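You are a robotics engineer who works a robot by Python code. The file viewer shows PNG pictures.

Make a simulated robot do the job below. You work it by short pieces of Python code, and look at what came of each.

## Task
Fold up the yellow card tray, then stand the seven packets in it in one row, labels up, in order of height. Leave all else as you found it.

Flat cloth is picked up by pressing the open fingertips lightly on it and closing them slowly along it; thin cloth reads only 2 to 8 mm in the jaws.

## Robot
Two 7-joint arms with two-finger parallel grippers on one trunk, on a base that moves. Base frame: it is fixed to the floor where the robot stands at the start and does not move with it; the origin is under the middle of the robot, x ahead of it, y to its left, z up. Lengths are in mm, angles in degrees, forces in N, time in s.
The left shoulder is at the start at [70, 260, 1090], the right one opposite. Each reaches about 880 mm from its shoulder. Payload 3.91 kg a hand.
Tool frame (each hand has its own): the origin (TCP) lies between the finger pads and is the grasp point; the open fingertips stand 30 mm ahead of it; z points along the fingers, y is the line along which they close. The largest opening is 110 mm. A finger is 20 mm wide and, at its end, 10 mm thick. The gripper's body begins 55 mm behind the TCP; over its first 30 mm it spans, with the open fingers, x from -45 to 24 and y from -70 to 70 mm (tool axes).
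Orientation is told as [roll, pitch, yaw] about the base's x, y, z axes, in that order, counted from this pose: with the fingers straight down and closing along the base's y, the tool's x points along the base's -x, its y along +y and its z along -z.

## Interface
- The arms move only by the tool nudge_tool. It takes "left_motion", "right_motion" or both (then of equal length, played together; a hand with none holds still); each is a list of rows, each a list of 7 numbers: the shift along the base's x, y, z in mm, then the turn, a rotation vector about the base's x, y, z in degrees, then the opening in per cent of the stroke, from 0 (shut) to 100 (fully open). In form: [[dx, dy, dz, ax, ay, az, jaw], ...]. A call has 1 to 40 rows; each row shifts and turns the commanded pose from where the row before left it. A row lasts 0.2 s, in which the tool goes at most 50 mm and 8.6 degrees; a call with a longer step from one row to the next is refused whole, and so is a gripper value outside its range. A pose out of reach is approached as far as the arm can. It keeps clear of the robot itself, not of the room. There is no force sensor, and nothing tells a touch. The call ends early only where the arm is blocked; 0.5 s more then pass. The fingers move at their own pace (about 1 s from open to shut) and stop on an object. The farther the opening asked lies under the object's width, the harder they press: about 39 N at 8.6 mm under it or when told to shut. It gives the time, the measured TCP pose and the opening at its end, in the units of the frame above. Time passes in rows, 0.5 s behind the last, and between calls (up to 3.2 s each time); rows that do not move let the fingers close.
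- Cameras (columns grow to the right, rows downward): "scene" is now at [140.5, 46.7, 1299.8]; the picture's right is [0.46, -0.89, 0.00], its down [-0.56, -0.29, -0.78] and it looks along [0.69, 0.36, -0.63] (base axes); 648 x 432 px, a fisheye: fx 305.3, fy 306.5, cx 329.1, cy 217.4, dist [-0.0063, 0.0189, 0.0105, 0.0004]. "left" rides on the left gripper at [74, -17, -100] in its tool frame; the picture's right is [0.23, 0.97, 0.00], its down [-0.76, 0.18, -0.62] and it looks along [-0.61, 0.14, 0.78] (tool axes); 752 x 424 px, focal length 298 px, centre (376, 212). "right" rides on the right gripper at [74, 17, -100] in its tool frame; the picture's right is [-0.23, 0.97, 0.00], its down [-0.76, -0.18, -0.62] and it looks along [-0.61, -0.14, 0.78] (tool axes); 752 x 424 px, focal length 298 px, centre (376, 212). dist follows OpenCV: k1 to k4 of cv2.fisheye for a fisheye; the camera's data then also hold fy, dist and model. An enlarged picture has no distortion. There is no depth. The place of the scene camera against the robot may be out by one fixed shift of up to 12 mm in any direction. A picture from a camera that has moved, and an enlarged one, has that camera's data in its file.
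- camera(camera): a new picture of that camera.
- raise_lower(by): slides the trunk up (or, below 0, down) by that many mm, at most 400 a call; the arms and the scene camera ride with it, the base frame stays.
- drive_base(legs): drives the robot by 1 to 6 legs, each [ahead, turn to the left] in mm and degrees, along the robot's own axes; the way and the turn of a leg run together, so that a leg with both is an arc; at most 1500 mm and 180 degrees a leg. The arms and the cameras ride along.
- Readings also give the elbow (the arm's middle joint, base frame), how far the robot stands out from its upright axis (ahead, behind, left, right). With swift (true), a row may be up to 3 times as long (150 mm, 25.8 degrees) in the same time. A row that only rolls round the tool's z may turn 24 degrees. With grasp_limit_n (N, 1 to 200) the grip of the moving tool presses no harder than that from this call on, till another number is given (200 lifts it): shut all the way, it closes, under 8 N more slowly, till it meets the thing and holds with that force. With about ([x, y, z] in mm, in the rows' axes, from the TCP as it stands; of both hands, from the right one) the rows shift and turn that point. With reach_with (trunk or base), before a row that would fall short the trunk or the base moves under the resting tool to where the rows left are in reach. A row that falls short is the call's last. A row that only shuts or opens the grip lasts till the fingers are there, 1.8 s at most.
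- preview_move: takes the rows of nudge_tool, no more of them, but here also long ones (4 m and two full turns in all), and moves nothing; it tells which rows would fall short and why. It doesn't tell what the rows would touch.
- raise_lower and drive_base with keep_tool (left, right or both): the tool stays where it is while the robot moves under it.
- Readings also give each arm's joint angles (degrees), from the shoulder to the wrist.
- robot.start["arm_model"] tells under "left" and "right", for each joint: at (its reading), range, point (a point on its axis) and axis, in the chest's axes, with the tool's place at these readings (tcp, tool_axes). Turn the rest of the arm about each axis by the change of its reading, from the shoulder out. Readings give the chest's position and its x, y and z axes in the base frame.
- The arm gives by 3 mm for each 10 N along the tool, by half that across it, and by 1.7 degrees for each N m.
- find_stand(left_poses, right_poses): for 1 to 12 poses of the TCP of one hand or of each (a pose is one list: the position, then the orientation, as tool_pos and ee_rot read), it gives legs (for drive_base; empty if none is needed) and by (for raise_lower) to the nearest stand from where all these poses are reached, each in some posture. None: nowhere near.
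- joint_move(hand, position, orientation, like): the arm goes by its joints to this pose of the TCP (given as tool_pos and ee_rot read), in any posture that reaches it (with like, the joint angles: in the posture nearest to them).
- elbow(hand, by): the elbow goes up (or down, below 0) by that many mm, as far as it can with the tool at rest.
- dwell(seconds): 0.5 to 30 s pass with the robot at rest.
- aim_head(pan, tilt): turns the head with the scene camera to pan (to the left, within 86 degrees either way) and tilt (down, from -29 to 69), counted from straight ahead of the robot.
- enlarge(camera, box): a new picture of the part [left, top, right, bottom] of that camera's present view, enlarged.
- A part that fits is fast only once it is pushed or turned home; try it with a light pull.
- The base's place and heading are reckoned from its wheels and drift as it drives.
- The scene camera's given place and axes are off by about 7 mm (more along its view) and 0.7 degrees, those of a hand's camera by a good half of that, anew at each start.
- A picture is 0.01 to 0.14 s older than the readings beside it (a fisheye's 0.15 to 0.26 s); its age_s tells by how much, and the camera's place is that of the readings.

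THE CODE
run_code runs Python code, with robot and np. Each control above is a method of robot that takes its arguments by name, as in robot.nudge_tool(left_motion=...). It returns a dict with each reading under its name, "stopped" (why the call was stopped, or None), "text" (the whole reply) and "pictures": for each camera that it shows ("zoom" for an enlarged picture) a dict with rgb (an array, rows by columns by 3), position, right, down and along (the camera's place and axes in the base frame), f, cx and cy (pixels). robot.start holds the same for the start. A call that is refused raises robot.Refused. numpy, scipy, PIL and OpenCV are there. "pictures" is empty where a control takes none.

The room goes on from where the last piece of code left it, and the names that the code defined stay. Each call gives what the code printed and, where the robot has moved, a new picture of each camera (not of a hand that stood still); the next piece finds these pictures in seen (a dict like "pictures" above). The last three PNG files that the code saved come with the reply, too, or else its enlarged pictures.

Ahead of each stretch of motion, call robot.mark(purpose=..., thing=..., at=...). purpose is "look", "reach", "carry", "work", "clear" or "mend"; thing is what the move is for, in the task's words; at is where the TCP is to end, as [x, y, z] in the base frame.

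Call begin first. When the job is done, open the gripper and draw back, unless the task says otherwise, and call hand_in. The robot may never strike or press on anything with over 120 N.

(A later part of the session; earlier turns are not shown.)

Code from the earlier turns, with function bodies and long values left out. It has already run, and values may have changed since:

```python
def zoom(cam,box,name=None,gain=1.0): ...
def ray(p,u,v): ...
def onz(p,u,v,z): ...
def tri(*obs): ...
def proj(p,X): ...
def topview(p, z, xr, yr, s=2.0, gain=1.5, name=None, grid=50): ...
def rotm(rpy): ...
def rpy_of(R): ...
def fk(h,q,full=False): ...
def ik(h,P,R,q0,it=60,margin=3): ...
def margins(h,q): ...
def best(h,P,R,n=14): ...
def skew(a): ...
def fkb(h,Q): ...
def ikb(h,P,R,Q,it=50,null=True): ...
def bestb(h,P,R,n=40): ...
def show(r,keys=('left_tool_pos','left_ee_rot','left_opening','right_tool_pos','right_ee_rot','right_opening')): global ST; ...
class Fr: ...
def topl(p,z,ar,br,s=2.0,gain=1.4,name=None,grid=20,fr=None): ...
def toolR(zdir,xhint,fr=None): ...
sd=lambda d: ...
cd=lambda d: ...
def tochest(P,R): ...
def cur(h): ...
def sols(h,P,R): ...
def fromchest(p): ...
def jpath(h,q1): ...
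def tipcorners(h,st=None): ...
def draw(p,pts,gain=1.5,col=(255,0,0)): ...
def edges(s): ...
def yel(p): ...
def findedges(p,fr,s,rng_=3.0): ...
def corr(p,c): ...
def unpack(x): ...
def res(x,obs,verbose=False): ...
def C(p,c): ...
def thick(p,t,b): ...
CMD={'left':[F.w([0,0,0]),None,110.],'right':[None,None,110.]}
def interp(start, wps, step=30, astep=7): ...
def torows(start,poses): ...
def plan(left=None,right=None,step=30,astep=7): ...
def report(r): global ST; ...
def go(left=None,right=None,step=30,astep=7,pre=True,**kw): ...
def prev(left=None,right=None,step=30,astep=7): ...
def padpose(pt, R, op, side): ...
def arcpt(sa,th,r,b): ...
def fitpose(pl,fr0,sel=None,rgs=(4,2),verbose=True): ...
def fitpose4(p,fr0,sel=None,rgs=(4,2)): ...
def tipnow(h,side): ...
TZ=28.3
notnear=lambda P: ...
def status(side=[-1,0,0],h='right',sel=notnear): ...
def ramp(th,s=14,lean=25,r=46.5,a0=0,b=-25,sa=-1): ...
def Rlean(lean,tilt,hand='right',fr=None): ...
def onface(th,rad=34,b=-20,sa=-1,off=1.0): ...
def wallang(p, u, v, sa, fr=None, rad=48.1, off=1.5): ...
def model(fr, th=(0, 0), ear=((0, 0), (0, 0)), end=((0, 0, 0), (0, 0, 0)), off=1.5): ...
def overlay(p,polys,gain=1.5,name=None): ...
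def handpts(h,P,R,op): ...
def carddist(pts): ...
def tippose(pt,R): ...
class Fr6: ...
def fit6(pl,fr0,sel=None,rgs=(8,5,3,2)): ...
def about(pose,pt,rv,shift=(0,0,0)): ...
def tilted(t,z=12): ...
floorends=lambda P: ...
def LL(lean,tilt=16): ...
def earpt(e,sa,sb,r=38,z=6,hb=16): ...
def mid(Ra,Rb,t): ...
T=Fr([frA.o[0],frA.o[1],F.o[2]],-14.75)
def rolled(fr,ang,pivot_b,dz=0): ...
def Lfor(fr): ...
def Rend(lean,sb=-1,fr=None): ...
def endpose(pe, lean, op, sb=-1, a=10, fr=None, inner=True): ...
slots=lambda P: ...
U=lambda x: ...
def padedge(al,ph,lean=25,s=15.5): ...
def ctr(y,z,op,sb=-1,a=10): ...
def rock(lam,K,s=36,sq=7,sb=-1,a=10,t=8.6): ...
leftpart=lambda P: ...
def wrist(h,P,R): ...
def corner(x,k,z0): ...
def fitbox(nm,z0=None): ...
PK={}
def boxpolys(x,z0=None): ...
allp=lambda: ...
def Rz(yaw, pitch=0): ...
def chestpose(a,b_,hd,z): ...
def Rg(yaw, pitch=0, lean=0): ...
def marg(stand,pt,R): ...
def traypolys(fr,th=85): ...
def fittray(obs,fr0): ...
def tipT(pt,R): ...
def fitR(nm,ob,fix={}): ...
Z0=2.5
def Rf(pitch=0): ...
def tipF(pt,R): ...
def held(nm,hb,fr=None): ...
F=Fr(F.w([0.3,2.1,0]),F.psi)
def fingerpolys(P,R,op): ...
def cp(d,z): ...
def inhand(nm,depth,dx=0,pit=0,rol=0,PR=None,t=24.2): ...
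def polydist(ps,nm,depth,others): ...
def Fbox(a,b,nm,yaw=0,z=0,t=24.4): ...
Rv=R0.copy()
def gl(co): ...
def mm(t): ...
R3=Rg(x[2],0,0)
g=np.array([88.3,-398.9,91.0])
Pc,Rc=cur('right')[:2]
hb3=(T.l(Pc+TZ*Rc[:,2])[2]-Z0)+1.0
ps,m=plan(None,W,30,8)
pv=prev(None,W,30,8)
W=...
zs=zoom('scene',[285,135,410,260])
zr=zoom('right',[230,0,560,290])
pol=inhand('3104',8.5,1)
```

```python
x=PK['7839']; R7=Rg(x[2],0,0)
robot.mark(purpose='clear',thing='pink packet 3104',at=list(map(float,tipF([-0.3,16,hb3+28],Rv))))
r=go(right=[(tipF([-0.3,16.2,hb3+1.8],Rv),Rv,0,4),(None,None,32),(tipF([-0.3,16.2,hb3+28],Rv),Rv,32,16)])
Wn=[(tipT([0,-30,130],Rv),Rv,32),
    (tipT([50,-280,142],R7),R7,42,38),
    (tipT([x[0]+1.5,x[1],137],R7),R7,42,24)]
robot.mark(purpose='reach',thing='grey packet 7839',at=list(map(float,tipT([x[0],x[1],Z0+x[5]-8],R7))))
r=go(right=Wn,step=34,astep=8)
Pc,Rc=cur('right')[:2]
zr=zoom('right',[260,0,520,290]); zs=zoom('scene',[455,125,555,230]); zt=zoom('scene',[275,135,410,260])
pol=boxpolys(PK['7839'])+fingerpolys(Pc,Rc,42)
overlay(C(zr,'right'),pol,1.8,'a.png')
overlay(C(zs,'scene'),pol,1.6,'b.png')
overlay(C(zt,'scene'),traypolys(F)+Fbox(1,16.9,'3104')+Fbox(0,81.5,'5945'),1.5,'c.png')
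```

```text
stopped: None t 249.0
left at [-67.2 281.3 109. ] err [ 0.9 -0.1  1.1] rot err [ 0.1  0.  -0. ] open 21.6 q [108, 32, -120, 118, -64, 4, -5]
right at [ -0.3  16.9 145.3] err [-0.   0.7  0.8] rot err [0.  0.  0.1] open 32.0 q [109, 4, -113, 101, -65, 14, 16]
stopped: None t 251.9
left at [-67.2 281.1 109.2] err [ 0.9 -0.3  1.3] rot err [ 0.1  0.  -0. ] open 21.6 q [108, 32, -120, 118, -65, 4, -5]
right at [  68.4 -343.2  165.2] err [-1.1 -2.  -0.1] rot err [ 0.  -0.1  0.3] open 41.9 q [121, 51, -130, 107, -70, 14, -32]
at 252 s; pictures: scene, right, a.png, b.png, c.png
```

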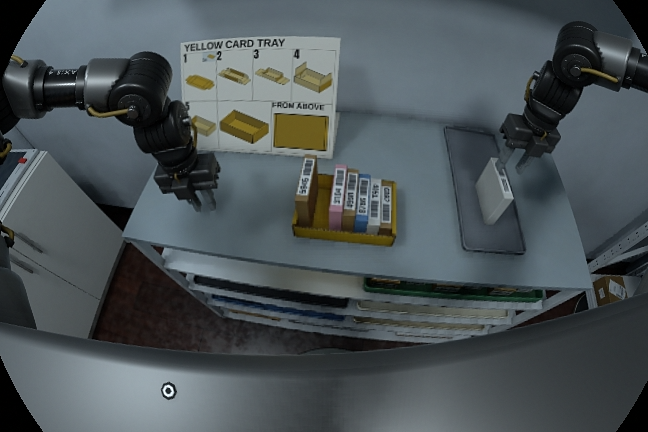

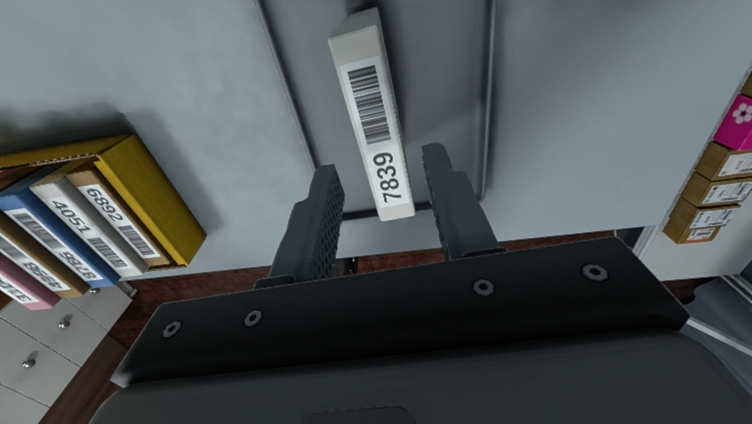

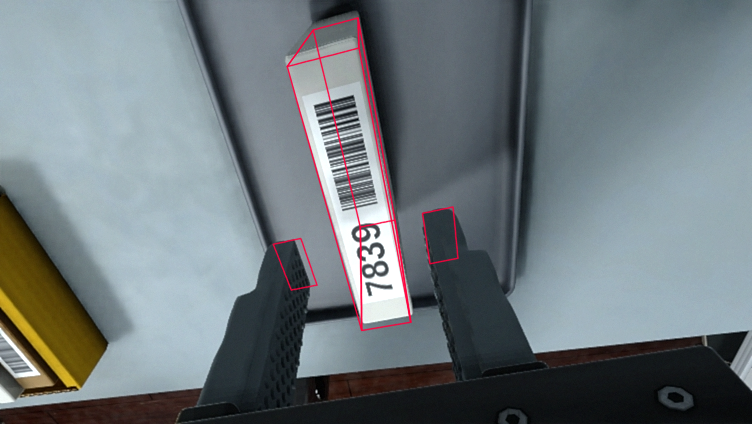

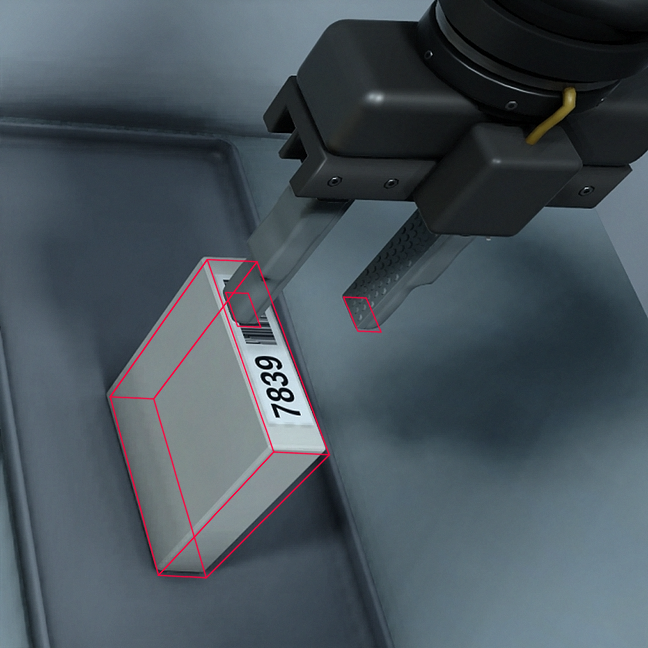

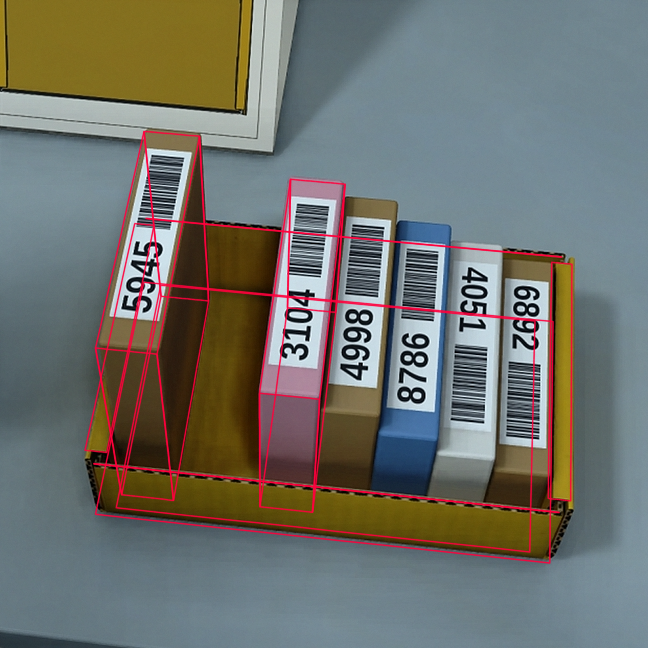

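```python
g=np.array([60.4,-337.4,103.2])
r=go(right=[(tipT(g+[0,0,10],R7),R7,42,13),(tipT(g,R7),R7,42,6),(None,None,0)],grasp_limit_n=25)
Pc,Rc=cur('right')[:2]; print(T.l(Pc+TZ*Rc[:,2]))
zr=zoom('right',[270,0,500,280]); zs=zoom('scene',[460,140,550,230])
pol=inhand('7839',8)+fingerpolys(Pc,Rc,24)
overlay(C(zr,'right'),pol,1.8,'a.png')
overlay(C(zs,'scene'),pol,1.6,'b.png')
hb7=(T.l(Pc+TZ*Rc[:,2])[2]-Z0)+1.5
W=[(tipT([60,-335,128],R7),R7,0,14),
   (tipT([48,-270,180],R7),R7,0,28),
   (tipT([20,-140,212],Rv),Rv,0,34),
   (tipF([2,15,hb7+110],Rv),Rv,0,34),
   (tipF([0.5,47.5,hb7+103],Rv),Rv,0,16)]
print(hb7)
pv=prev(None,W,30,8)
```

```text
stopped: None t 254.2
left at [-67.3 281.1 109.2] err [ 0.8 -0.2  1.3] rot err [ 0.1  0.  -0. ] open 21.6 q [108, 32, -120, 118, -65, 4, -5]
right at [  69.4 -341.1  130.9] err [-0.9 -0.3 -0.6] rot err [-0.1 -0.   0.2] open 24.1 q [115, 51, -128, 106, -68, 10, -32]
[  59.5  -337.74  102.64]
101.63514063123544
19 rows
every row is in reach
at 254 s; pictures: scene, right, a.png, b.png
```

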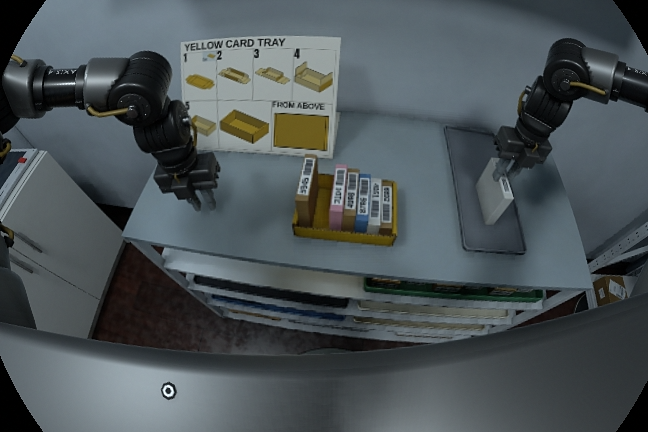

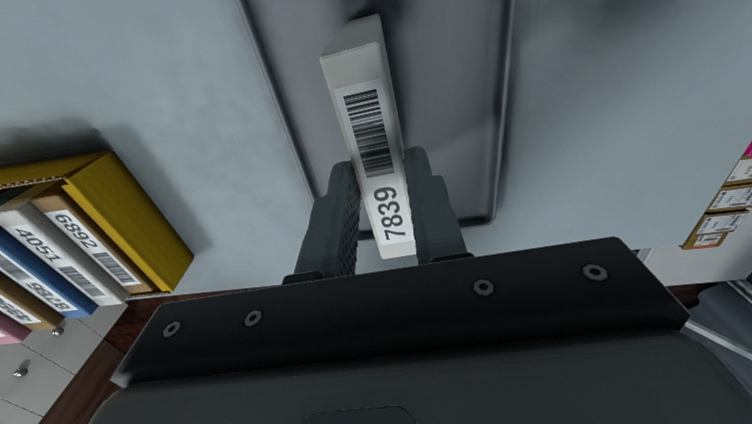

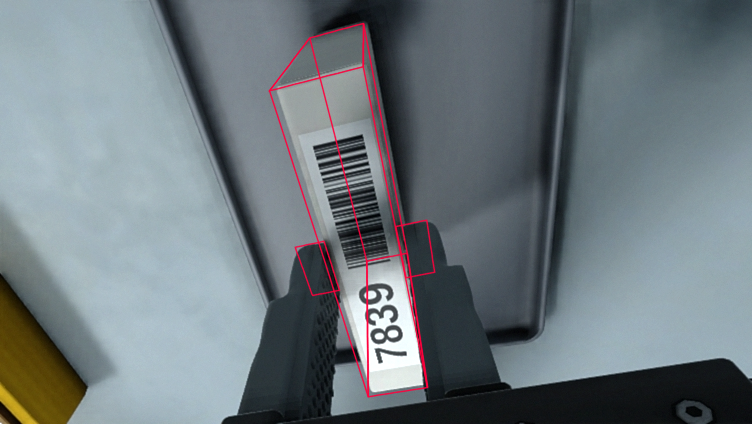

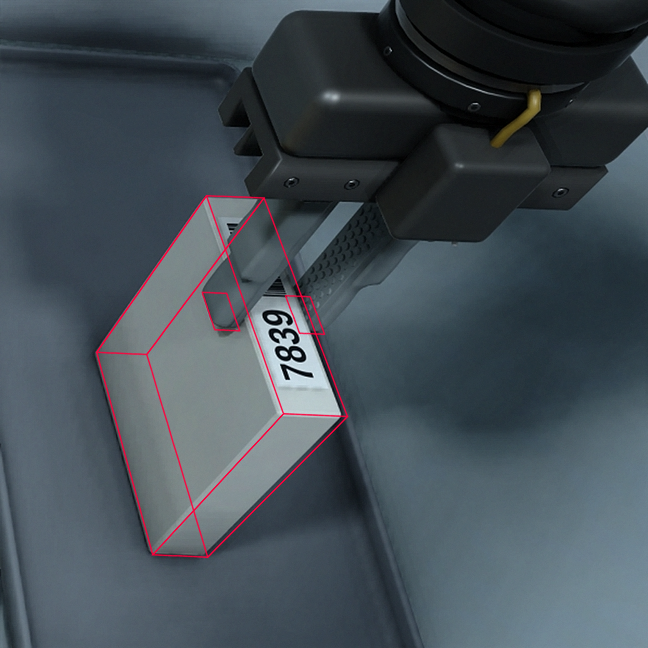

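```python
W[-1]=(tipF([0.5,47,hb7+103],Rv),Rv,0,11)
robot.mark(purpose='carry',thing='grey packet 7839',at=list(map(float,tipF([0.5,41.5,hb7],Rv))))
r=go(right=W,step=30,astep=8)
zs=zoom('scene',[270,105,410,255]); zr=zoom('right',[200,0,560,290])
pol=inhand('7839',7.5,0.5)
overlay(C(zr,'right'),pol+Fbox(1,16.9,'3104')[1:2]+Fbox(0,81.5,'5945')[1:2],1.8,'a.png')
overlay(C(zs,'scene'),pol+Fbox(1,16.9,'3104')[1:2]+Fbox(0,81.5,'5945')[1:2],1.6,'b.png')
print(np.array([F.l(p) for p in pol[1]]))
```

```text
stopped: None t 258.5
left at [-67.1 281.3 109. ] err [ 1.  -0.   1.1] rot err [ 0.1  0.  -0. ] open 21.6 q [108, 32, -120, 118, -65, 4, -5]
right at [ -0.2  48.5 232.2] err [-0.7  1.5 -0.7] rot err [ 0.  -0.2  0.2] open 24.0 q [119, 1, -110, 96, -68, 26, 15]
[[-57.07  60.4  103.85]
 [ 58.54  60.87 104.25]
 [ 58.64  36.67 104.25]
 [-56.97  36.2  103.85]]
at 259 s; pictures: scene, right, a.png, b.png
```

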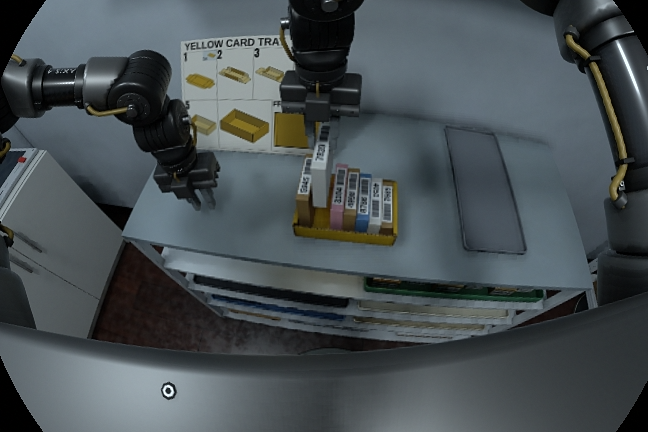

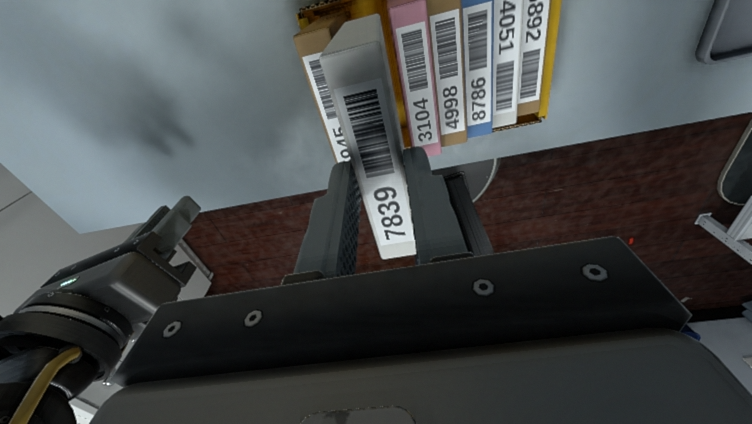

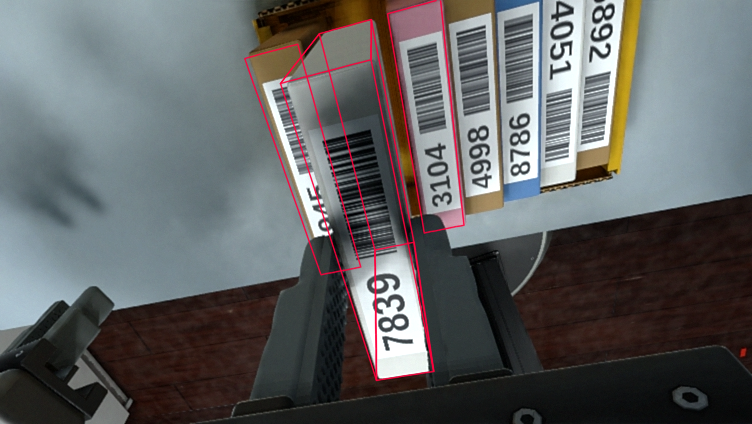

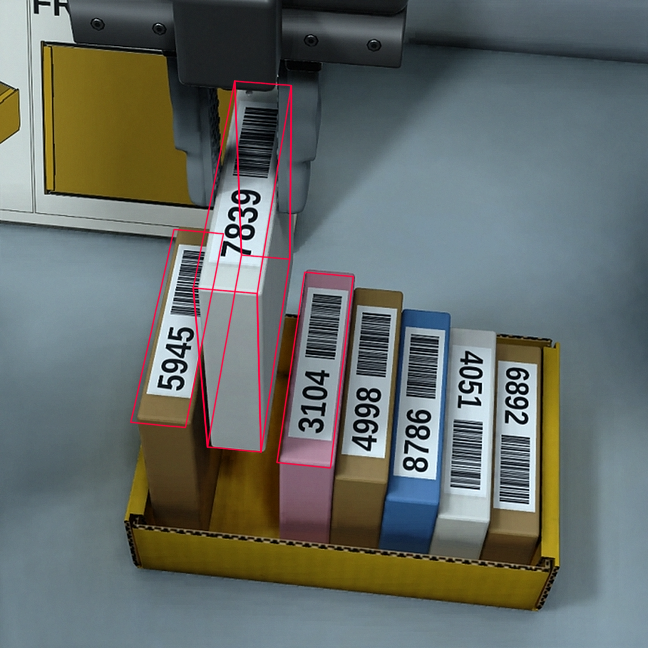

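```python
W=[(tipF([0.7,45.8,hb7+80],Rv),Rv,0,12),
   (tipF([0.7,44,hb7+42],Rv),Rv,0,14),
   (tipF([0.7,41.6,hb7+26],Rv),Rv,0,8)]
r=go(right=W)
Pc,Rc=cur('right')[:2]
zs=zoom('scene',[280,125,370,225]); zr=zoom('right',[200,0,500,290])
pol=inhand('7839',7.5,0.5)
overlay(C(zr,'right'),pol[:1]+fingerpolys(Pc,Rc,24)+Fbox(1,16.9,'3104')[1:2]+Fbox(0,80.5,'5945')[1:2],1.8,'a.png')
overlay(C(zs,'scene'),pol[:1]+fingerpolys(Pc,Rc,24)+Fbox(1,16.9,'3104')[1:2]+Fbox(0,80.5,'5945')[1:2],1.6,'b.png')
print(np.array([F.l(p) for p in pol[1]]))
```

```text
stopped: None t 260.5
left at [-67.1 281.3 109. ] err [ 1.  -0.   1.1] rot err [ 0.1  0.1 -0. ] open 21.6 q [108, 32, -120, 118, -65, 4, -5]
right at [  1.   42.3 155.8] err [ 0.3  0.7 -0.1] rot err [ 0.1 -0.2  0.2] open 24.0 q [111, 0, -114, 97, -64, 18, 16]
[[-55.9   54.42  27.47]
 [ 59.72  54.89  27.87]
 [ 59.81  30.69  27.83]
 [-55.8   30.22  27.42]]
at 260 s; pictures: scene, right, a.png, b.png
```

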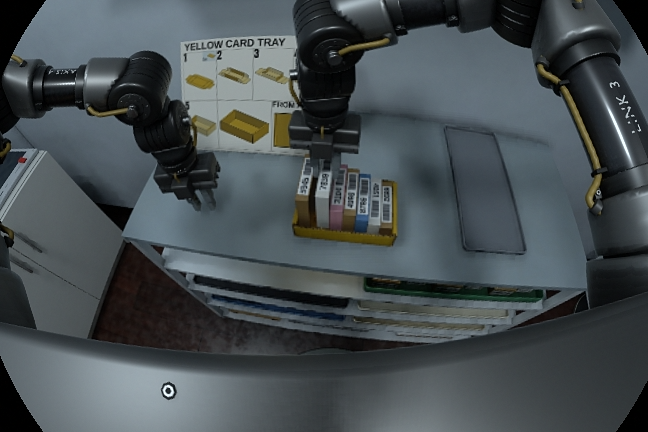

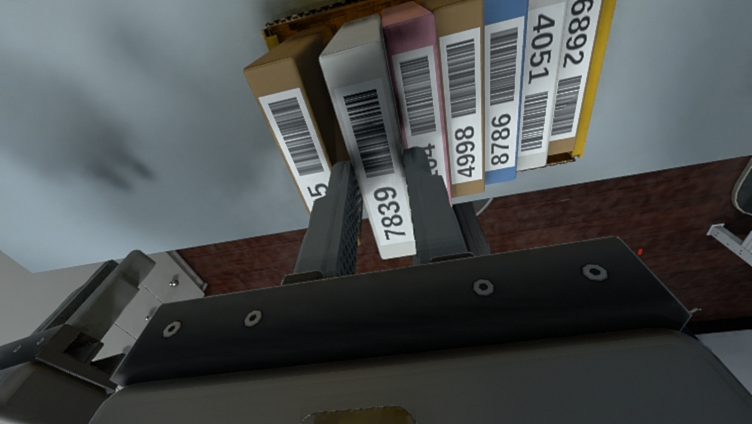

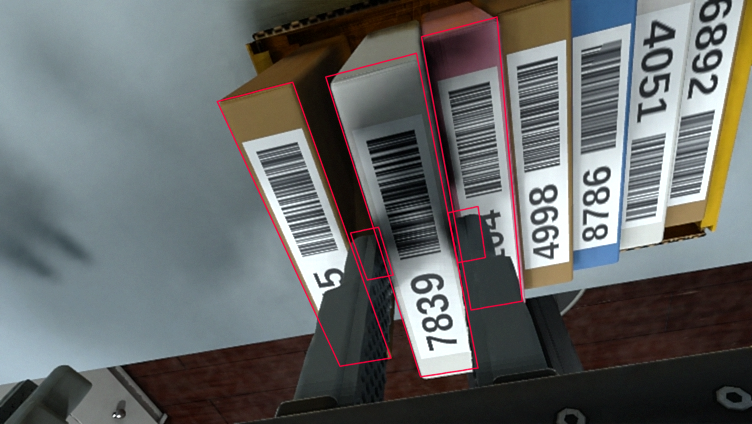

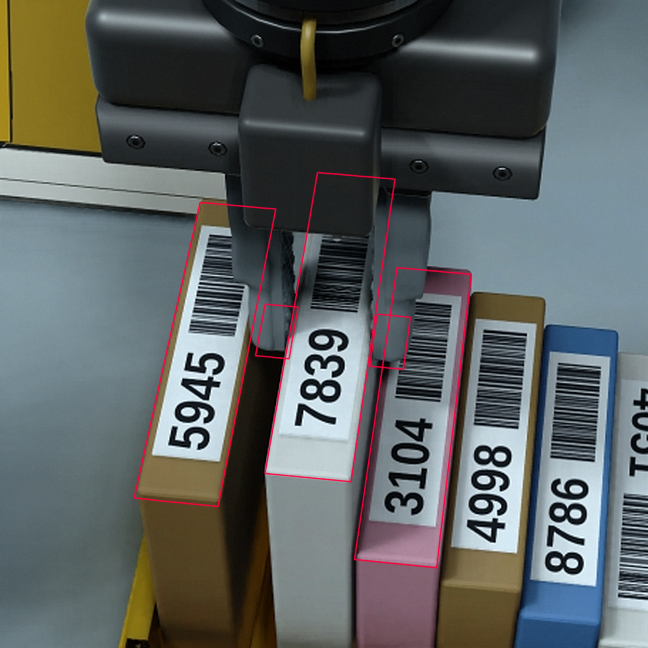

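```python
W=[(tipF([0.5,41.0,hb7+18],Rv),Rv,0,8),
   (tipF([0.5,40.8,hb7+4],Rv),Rv,0,7),
   (tipF([0.5,40.7,hb7-0.5],Rv),Rv,0,3)]
r=go(right=W)
Pc,Rc=cur('right')[:2]
zs=zoom('scene',[280,135,370,235]); zr=zoom('right',[200,0,500,290])
pol=inhand('7839',7.5,0.5)
overlay(C(zr,'right'),Fbox(1,16.9,'3104')[1:2]+Fbox(0,80.5,'5945')[1:2],1.8,'a.png')
overlay(C(zs,'scene'),Fbox(1,41.5,'7839')[1:2]+Fbox(0,80.5,'5945')[1:2],1.6,'b.png')
print(np.array([F.l(p) for p in pol[1]]))
```

```text
stopped: None t 262.1
left at [-67.2 281.6 109. ] err [0.9 0.2 1.1] rot err [ 0.1  0.  -0. ] open 21.6 q [108, 32, -120, 118, -65, 4, -5]
right at [  0.2  40.2 129.9] err [-0.3 -0.5  0.5] rot err [ 0.2 -0.1  0.1] open 24.0 q [108, 0, -115, 97, -63, 15, 16]
[[-56.89  52.58   1.69]
 [ 58.72  52.84   1.89]
 [ 58.78  28.64   1.8 ]
 [-56.83  28.38   1.6 ]]
at 262 s; pictures: scene, right, a.png, b.png
```

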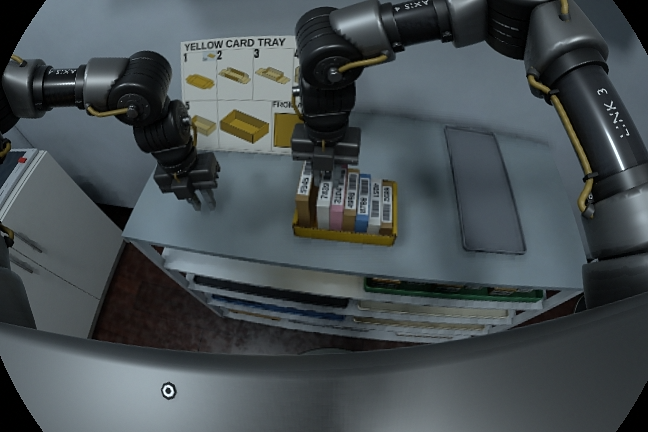

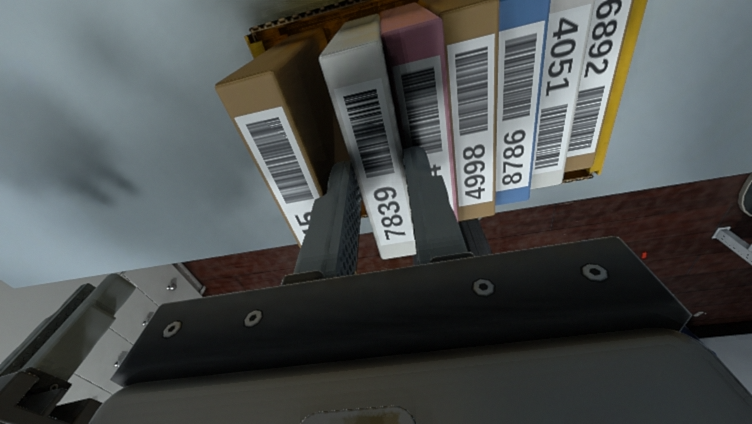

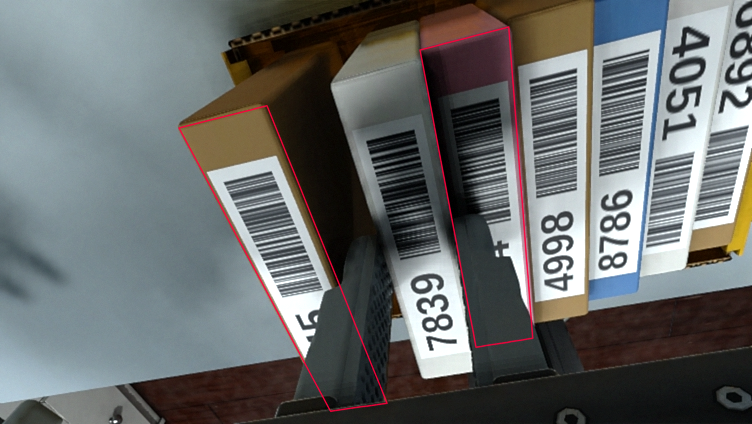

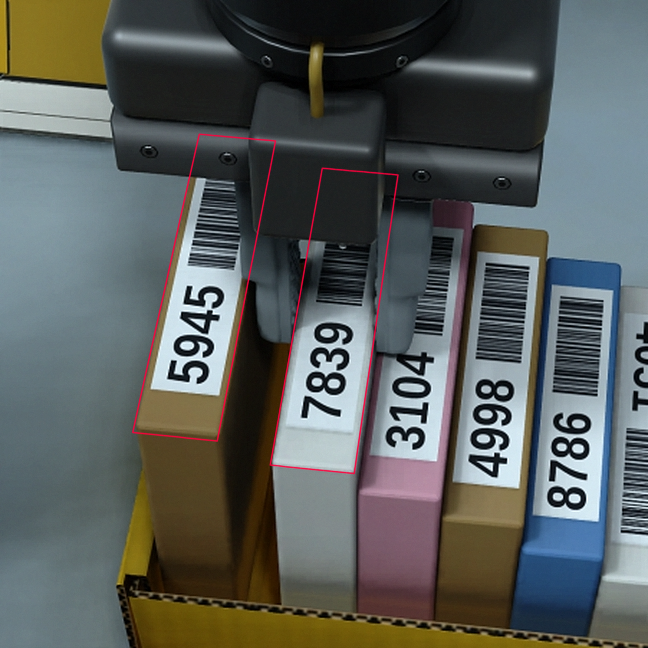

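```python
robot.mark(purpose='clear',thing='grey packet 7839',at=list(map(float,tipF([-50,-170,185],Rv))))
r=go(right=[(None,None,29.5),(tipF([0.5,40.7,hb7+14],Rv),Rv,29.5,8),(tipF([0.5,40.5,hb7+42],Rv),Rv,29.5,14)])
Wr=[(tipF([-6,20,170],Rv),Rv,29.5,18),(tipF([-50,-170,185],Rv),Rv,110,36)]
ps,m=plan(None,Wr,30,8)
n=len(m['right_motion'])
lm=[[0,0,0,0,0,0,100] for _ in range(n)]
rr=robot.nudge_tool(left_motion=lm,right_motion=[list(map(float,x)) for x in m['right_motion']])
print(rr['text'])
CMD['right']=list(ps['right'][-1]); CMD['left'][2]=110
zt=zoom('scene',[275,135,410,260],'c.png',1.6)
```

```text
stopped: None t 263.9
left at [-67.3 281.1 109.2] err [ 0.8 -0.2  1.3] rot err [ 0.1  0.  -0. ] open 21.6 q [108, 32, -120, 118, -65, 4, -5]
right at [  1.   40.2 171.6] err [ 0.5 -0.3 -0.3] rot err [ 0.3 -0.2  0.1] open 29.0 q [112, 1, -112, 98, -65, 19, 16]
time_s: 266.7
left_tool_pos: [716.2, 620.5, 956.3]
left_ee_rot: [0.2, -0.1, 177.1]
left_opening: 110.1
left_joint angles: [108.2, 31.7, -120.0, 118.6, -64.9, 4.4, -4.8]
left_elbow: [664.1, 830.7, 1318.8]
right_tool_pos: [621.0, 178.8, 1059.8]
right_ee_rot: [0.1, 0.0, 165.8]
right_opening: 109.9
right_joint angles: [122.7, 32.8, -113.6, 133.5, -67.9, 16.4, 17.9]
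right_elbow: [559.0, -39.7, 1399.2]
left joints allow a turn about the tool's z of: [170.0, -180.0]
right joints allow a turn about the tool's z of: [150.0, -190.0]
trunk travel left (down, up): [-740.0, 200.0]
robot x, y, heading: [238.9, 425.1, -4.4]
stands out: [561.0, 284.0, 514.0, 516.0]
chest position: [237.6, 426.4, 1228.7]
chest axes: [[0.997, -0.078, -0.0003], [0.078, 0.997, -0.0002], [0.0003, 0.0002, 1.0]]
head pan, tilt: [-3.0, 58.1]
at 267 s; pictures: scene, right, left, c.png
```

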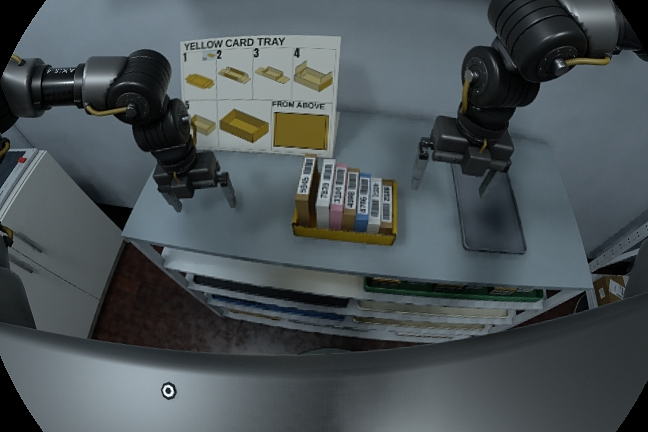

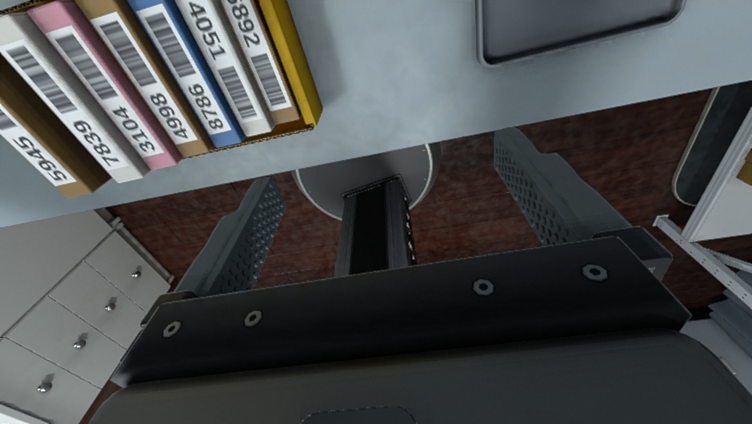

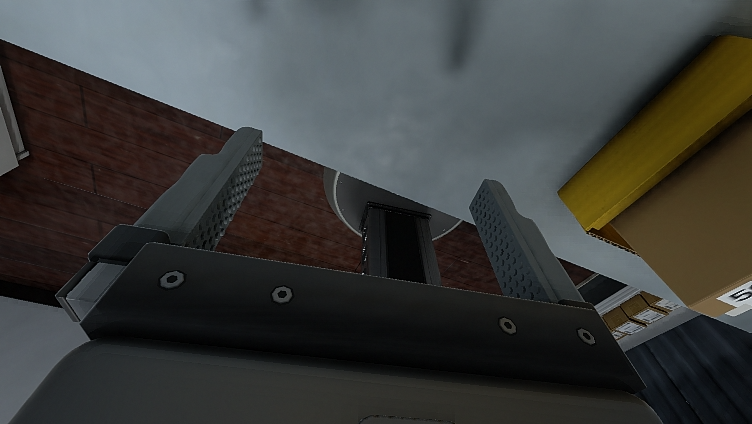

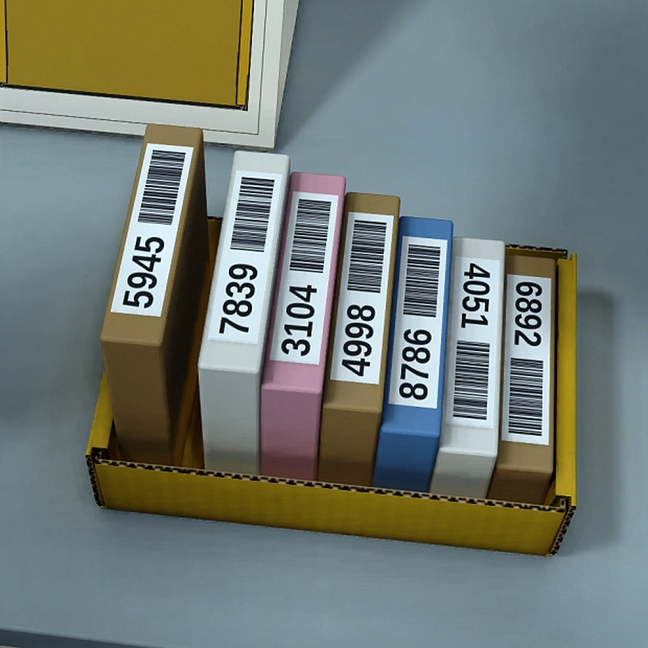

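```python
zt=zoom('scene',[275,135,410,260])
pol=traypolys(F)
for nm,a,b in [('6892',0.7,-83.2),('white',0,-58.8),('8786',1,-34),('4998',2,-9),('3104',1,15.8),('7839',1,40.5),('5945',0,80.3)]:
    pol=pol+Fbox(a,b,nm)[1:2]
overlay(C(zt,'scene'),pol,1.6,'a.png')
z1=zoom('scene',[283,190,343,250],'b.png',2.0)
z2=zoom('right',[150,0,370,170],'c.png',1.6)
```

```text
at 267 s; pictures: a.png, b.png, c.png
```

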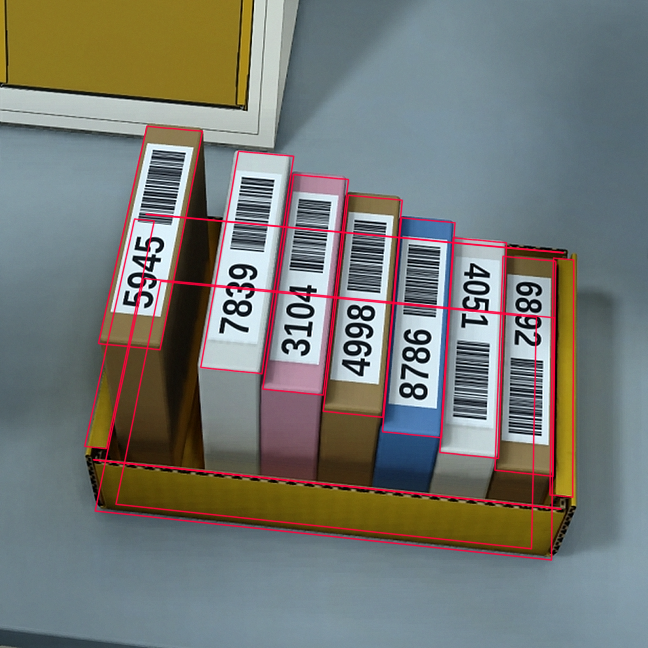

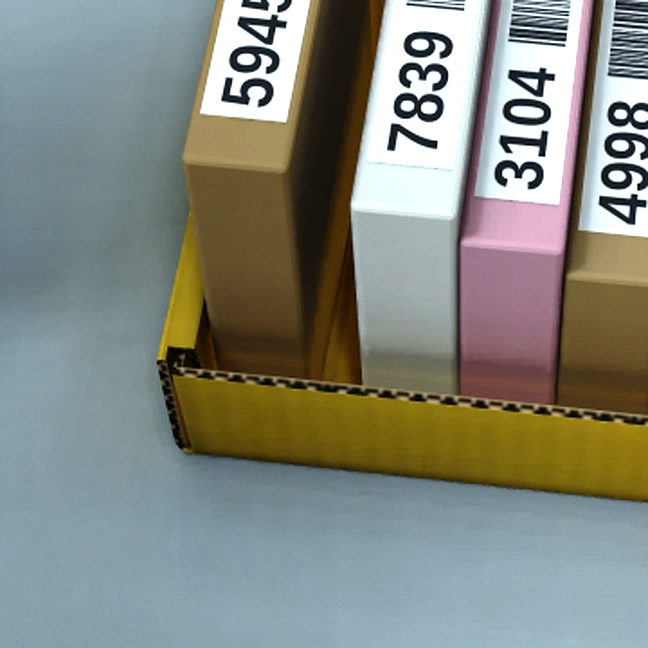

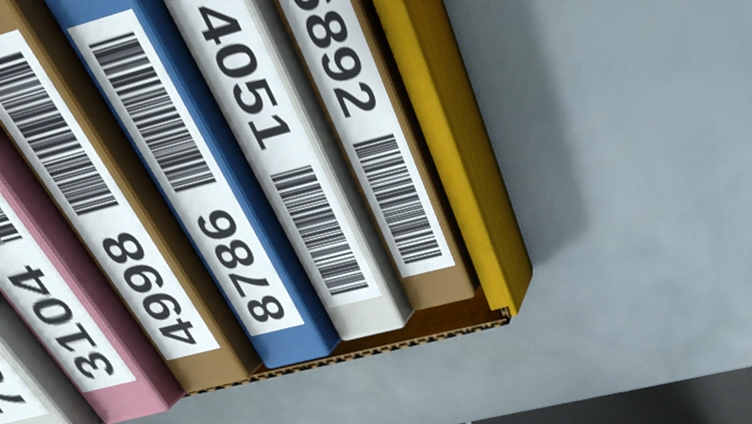

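Request:
hand_in()

```text
Handed in.
```

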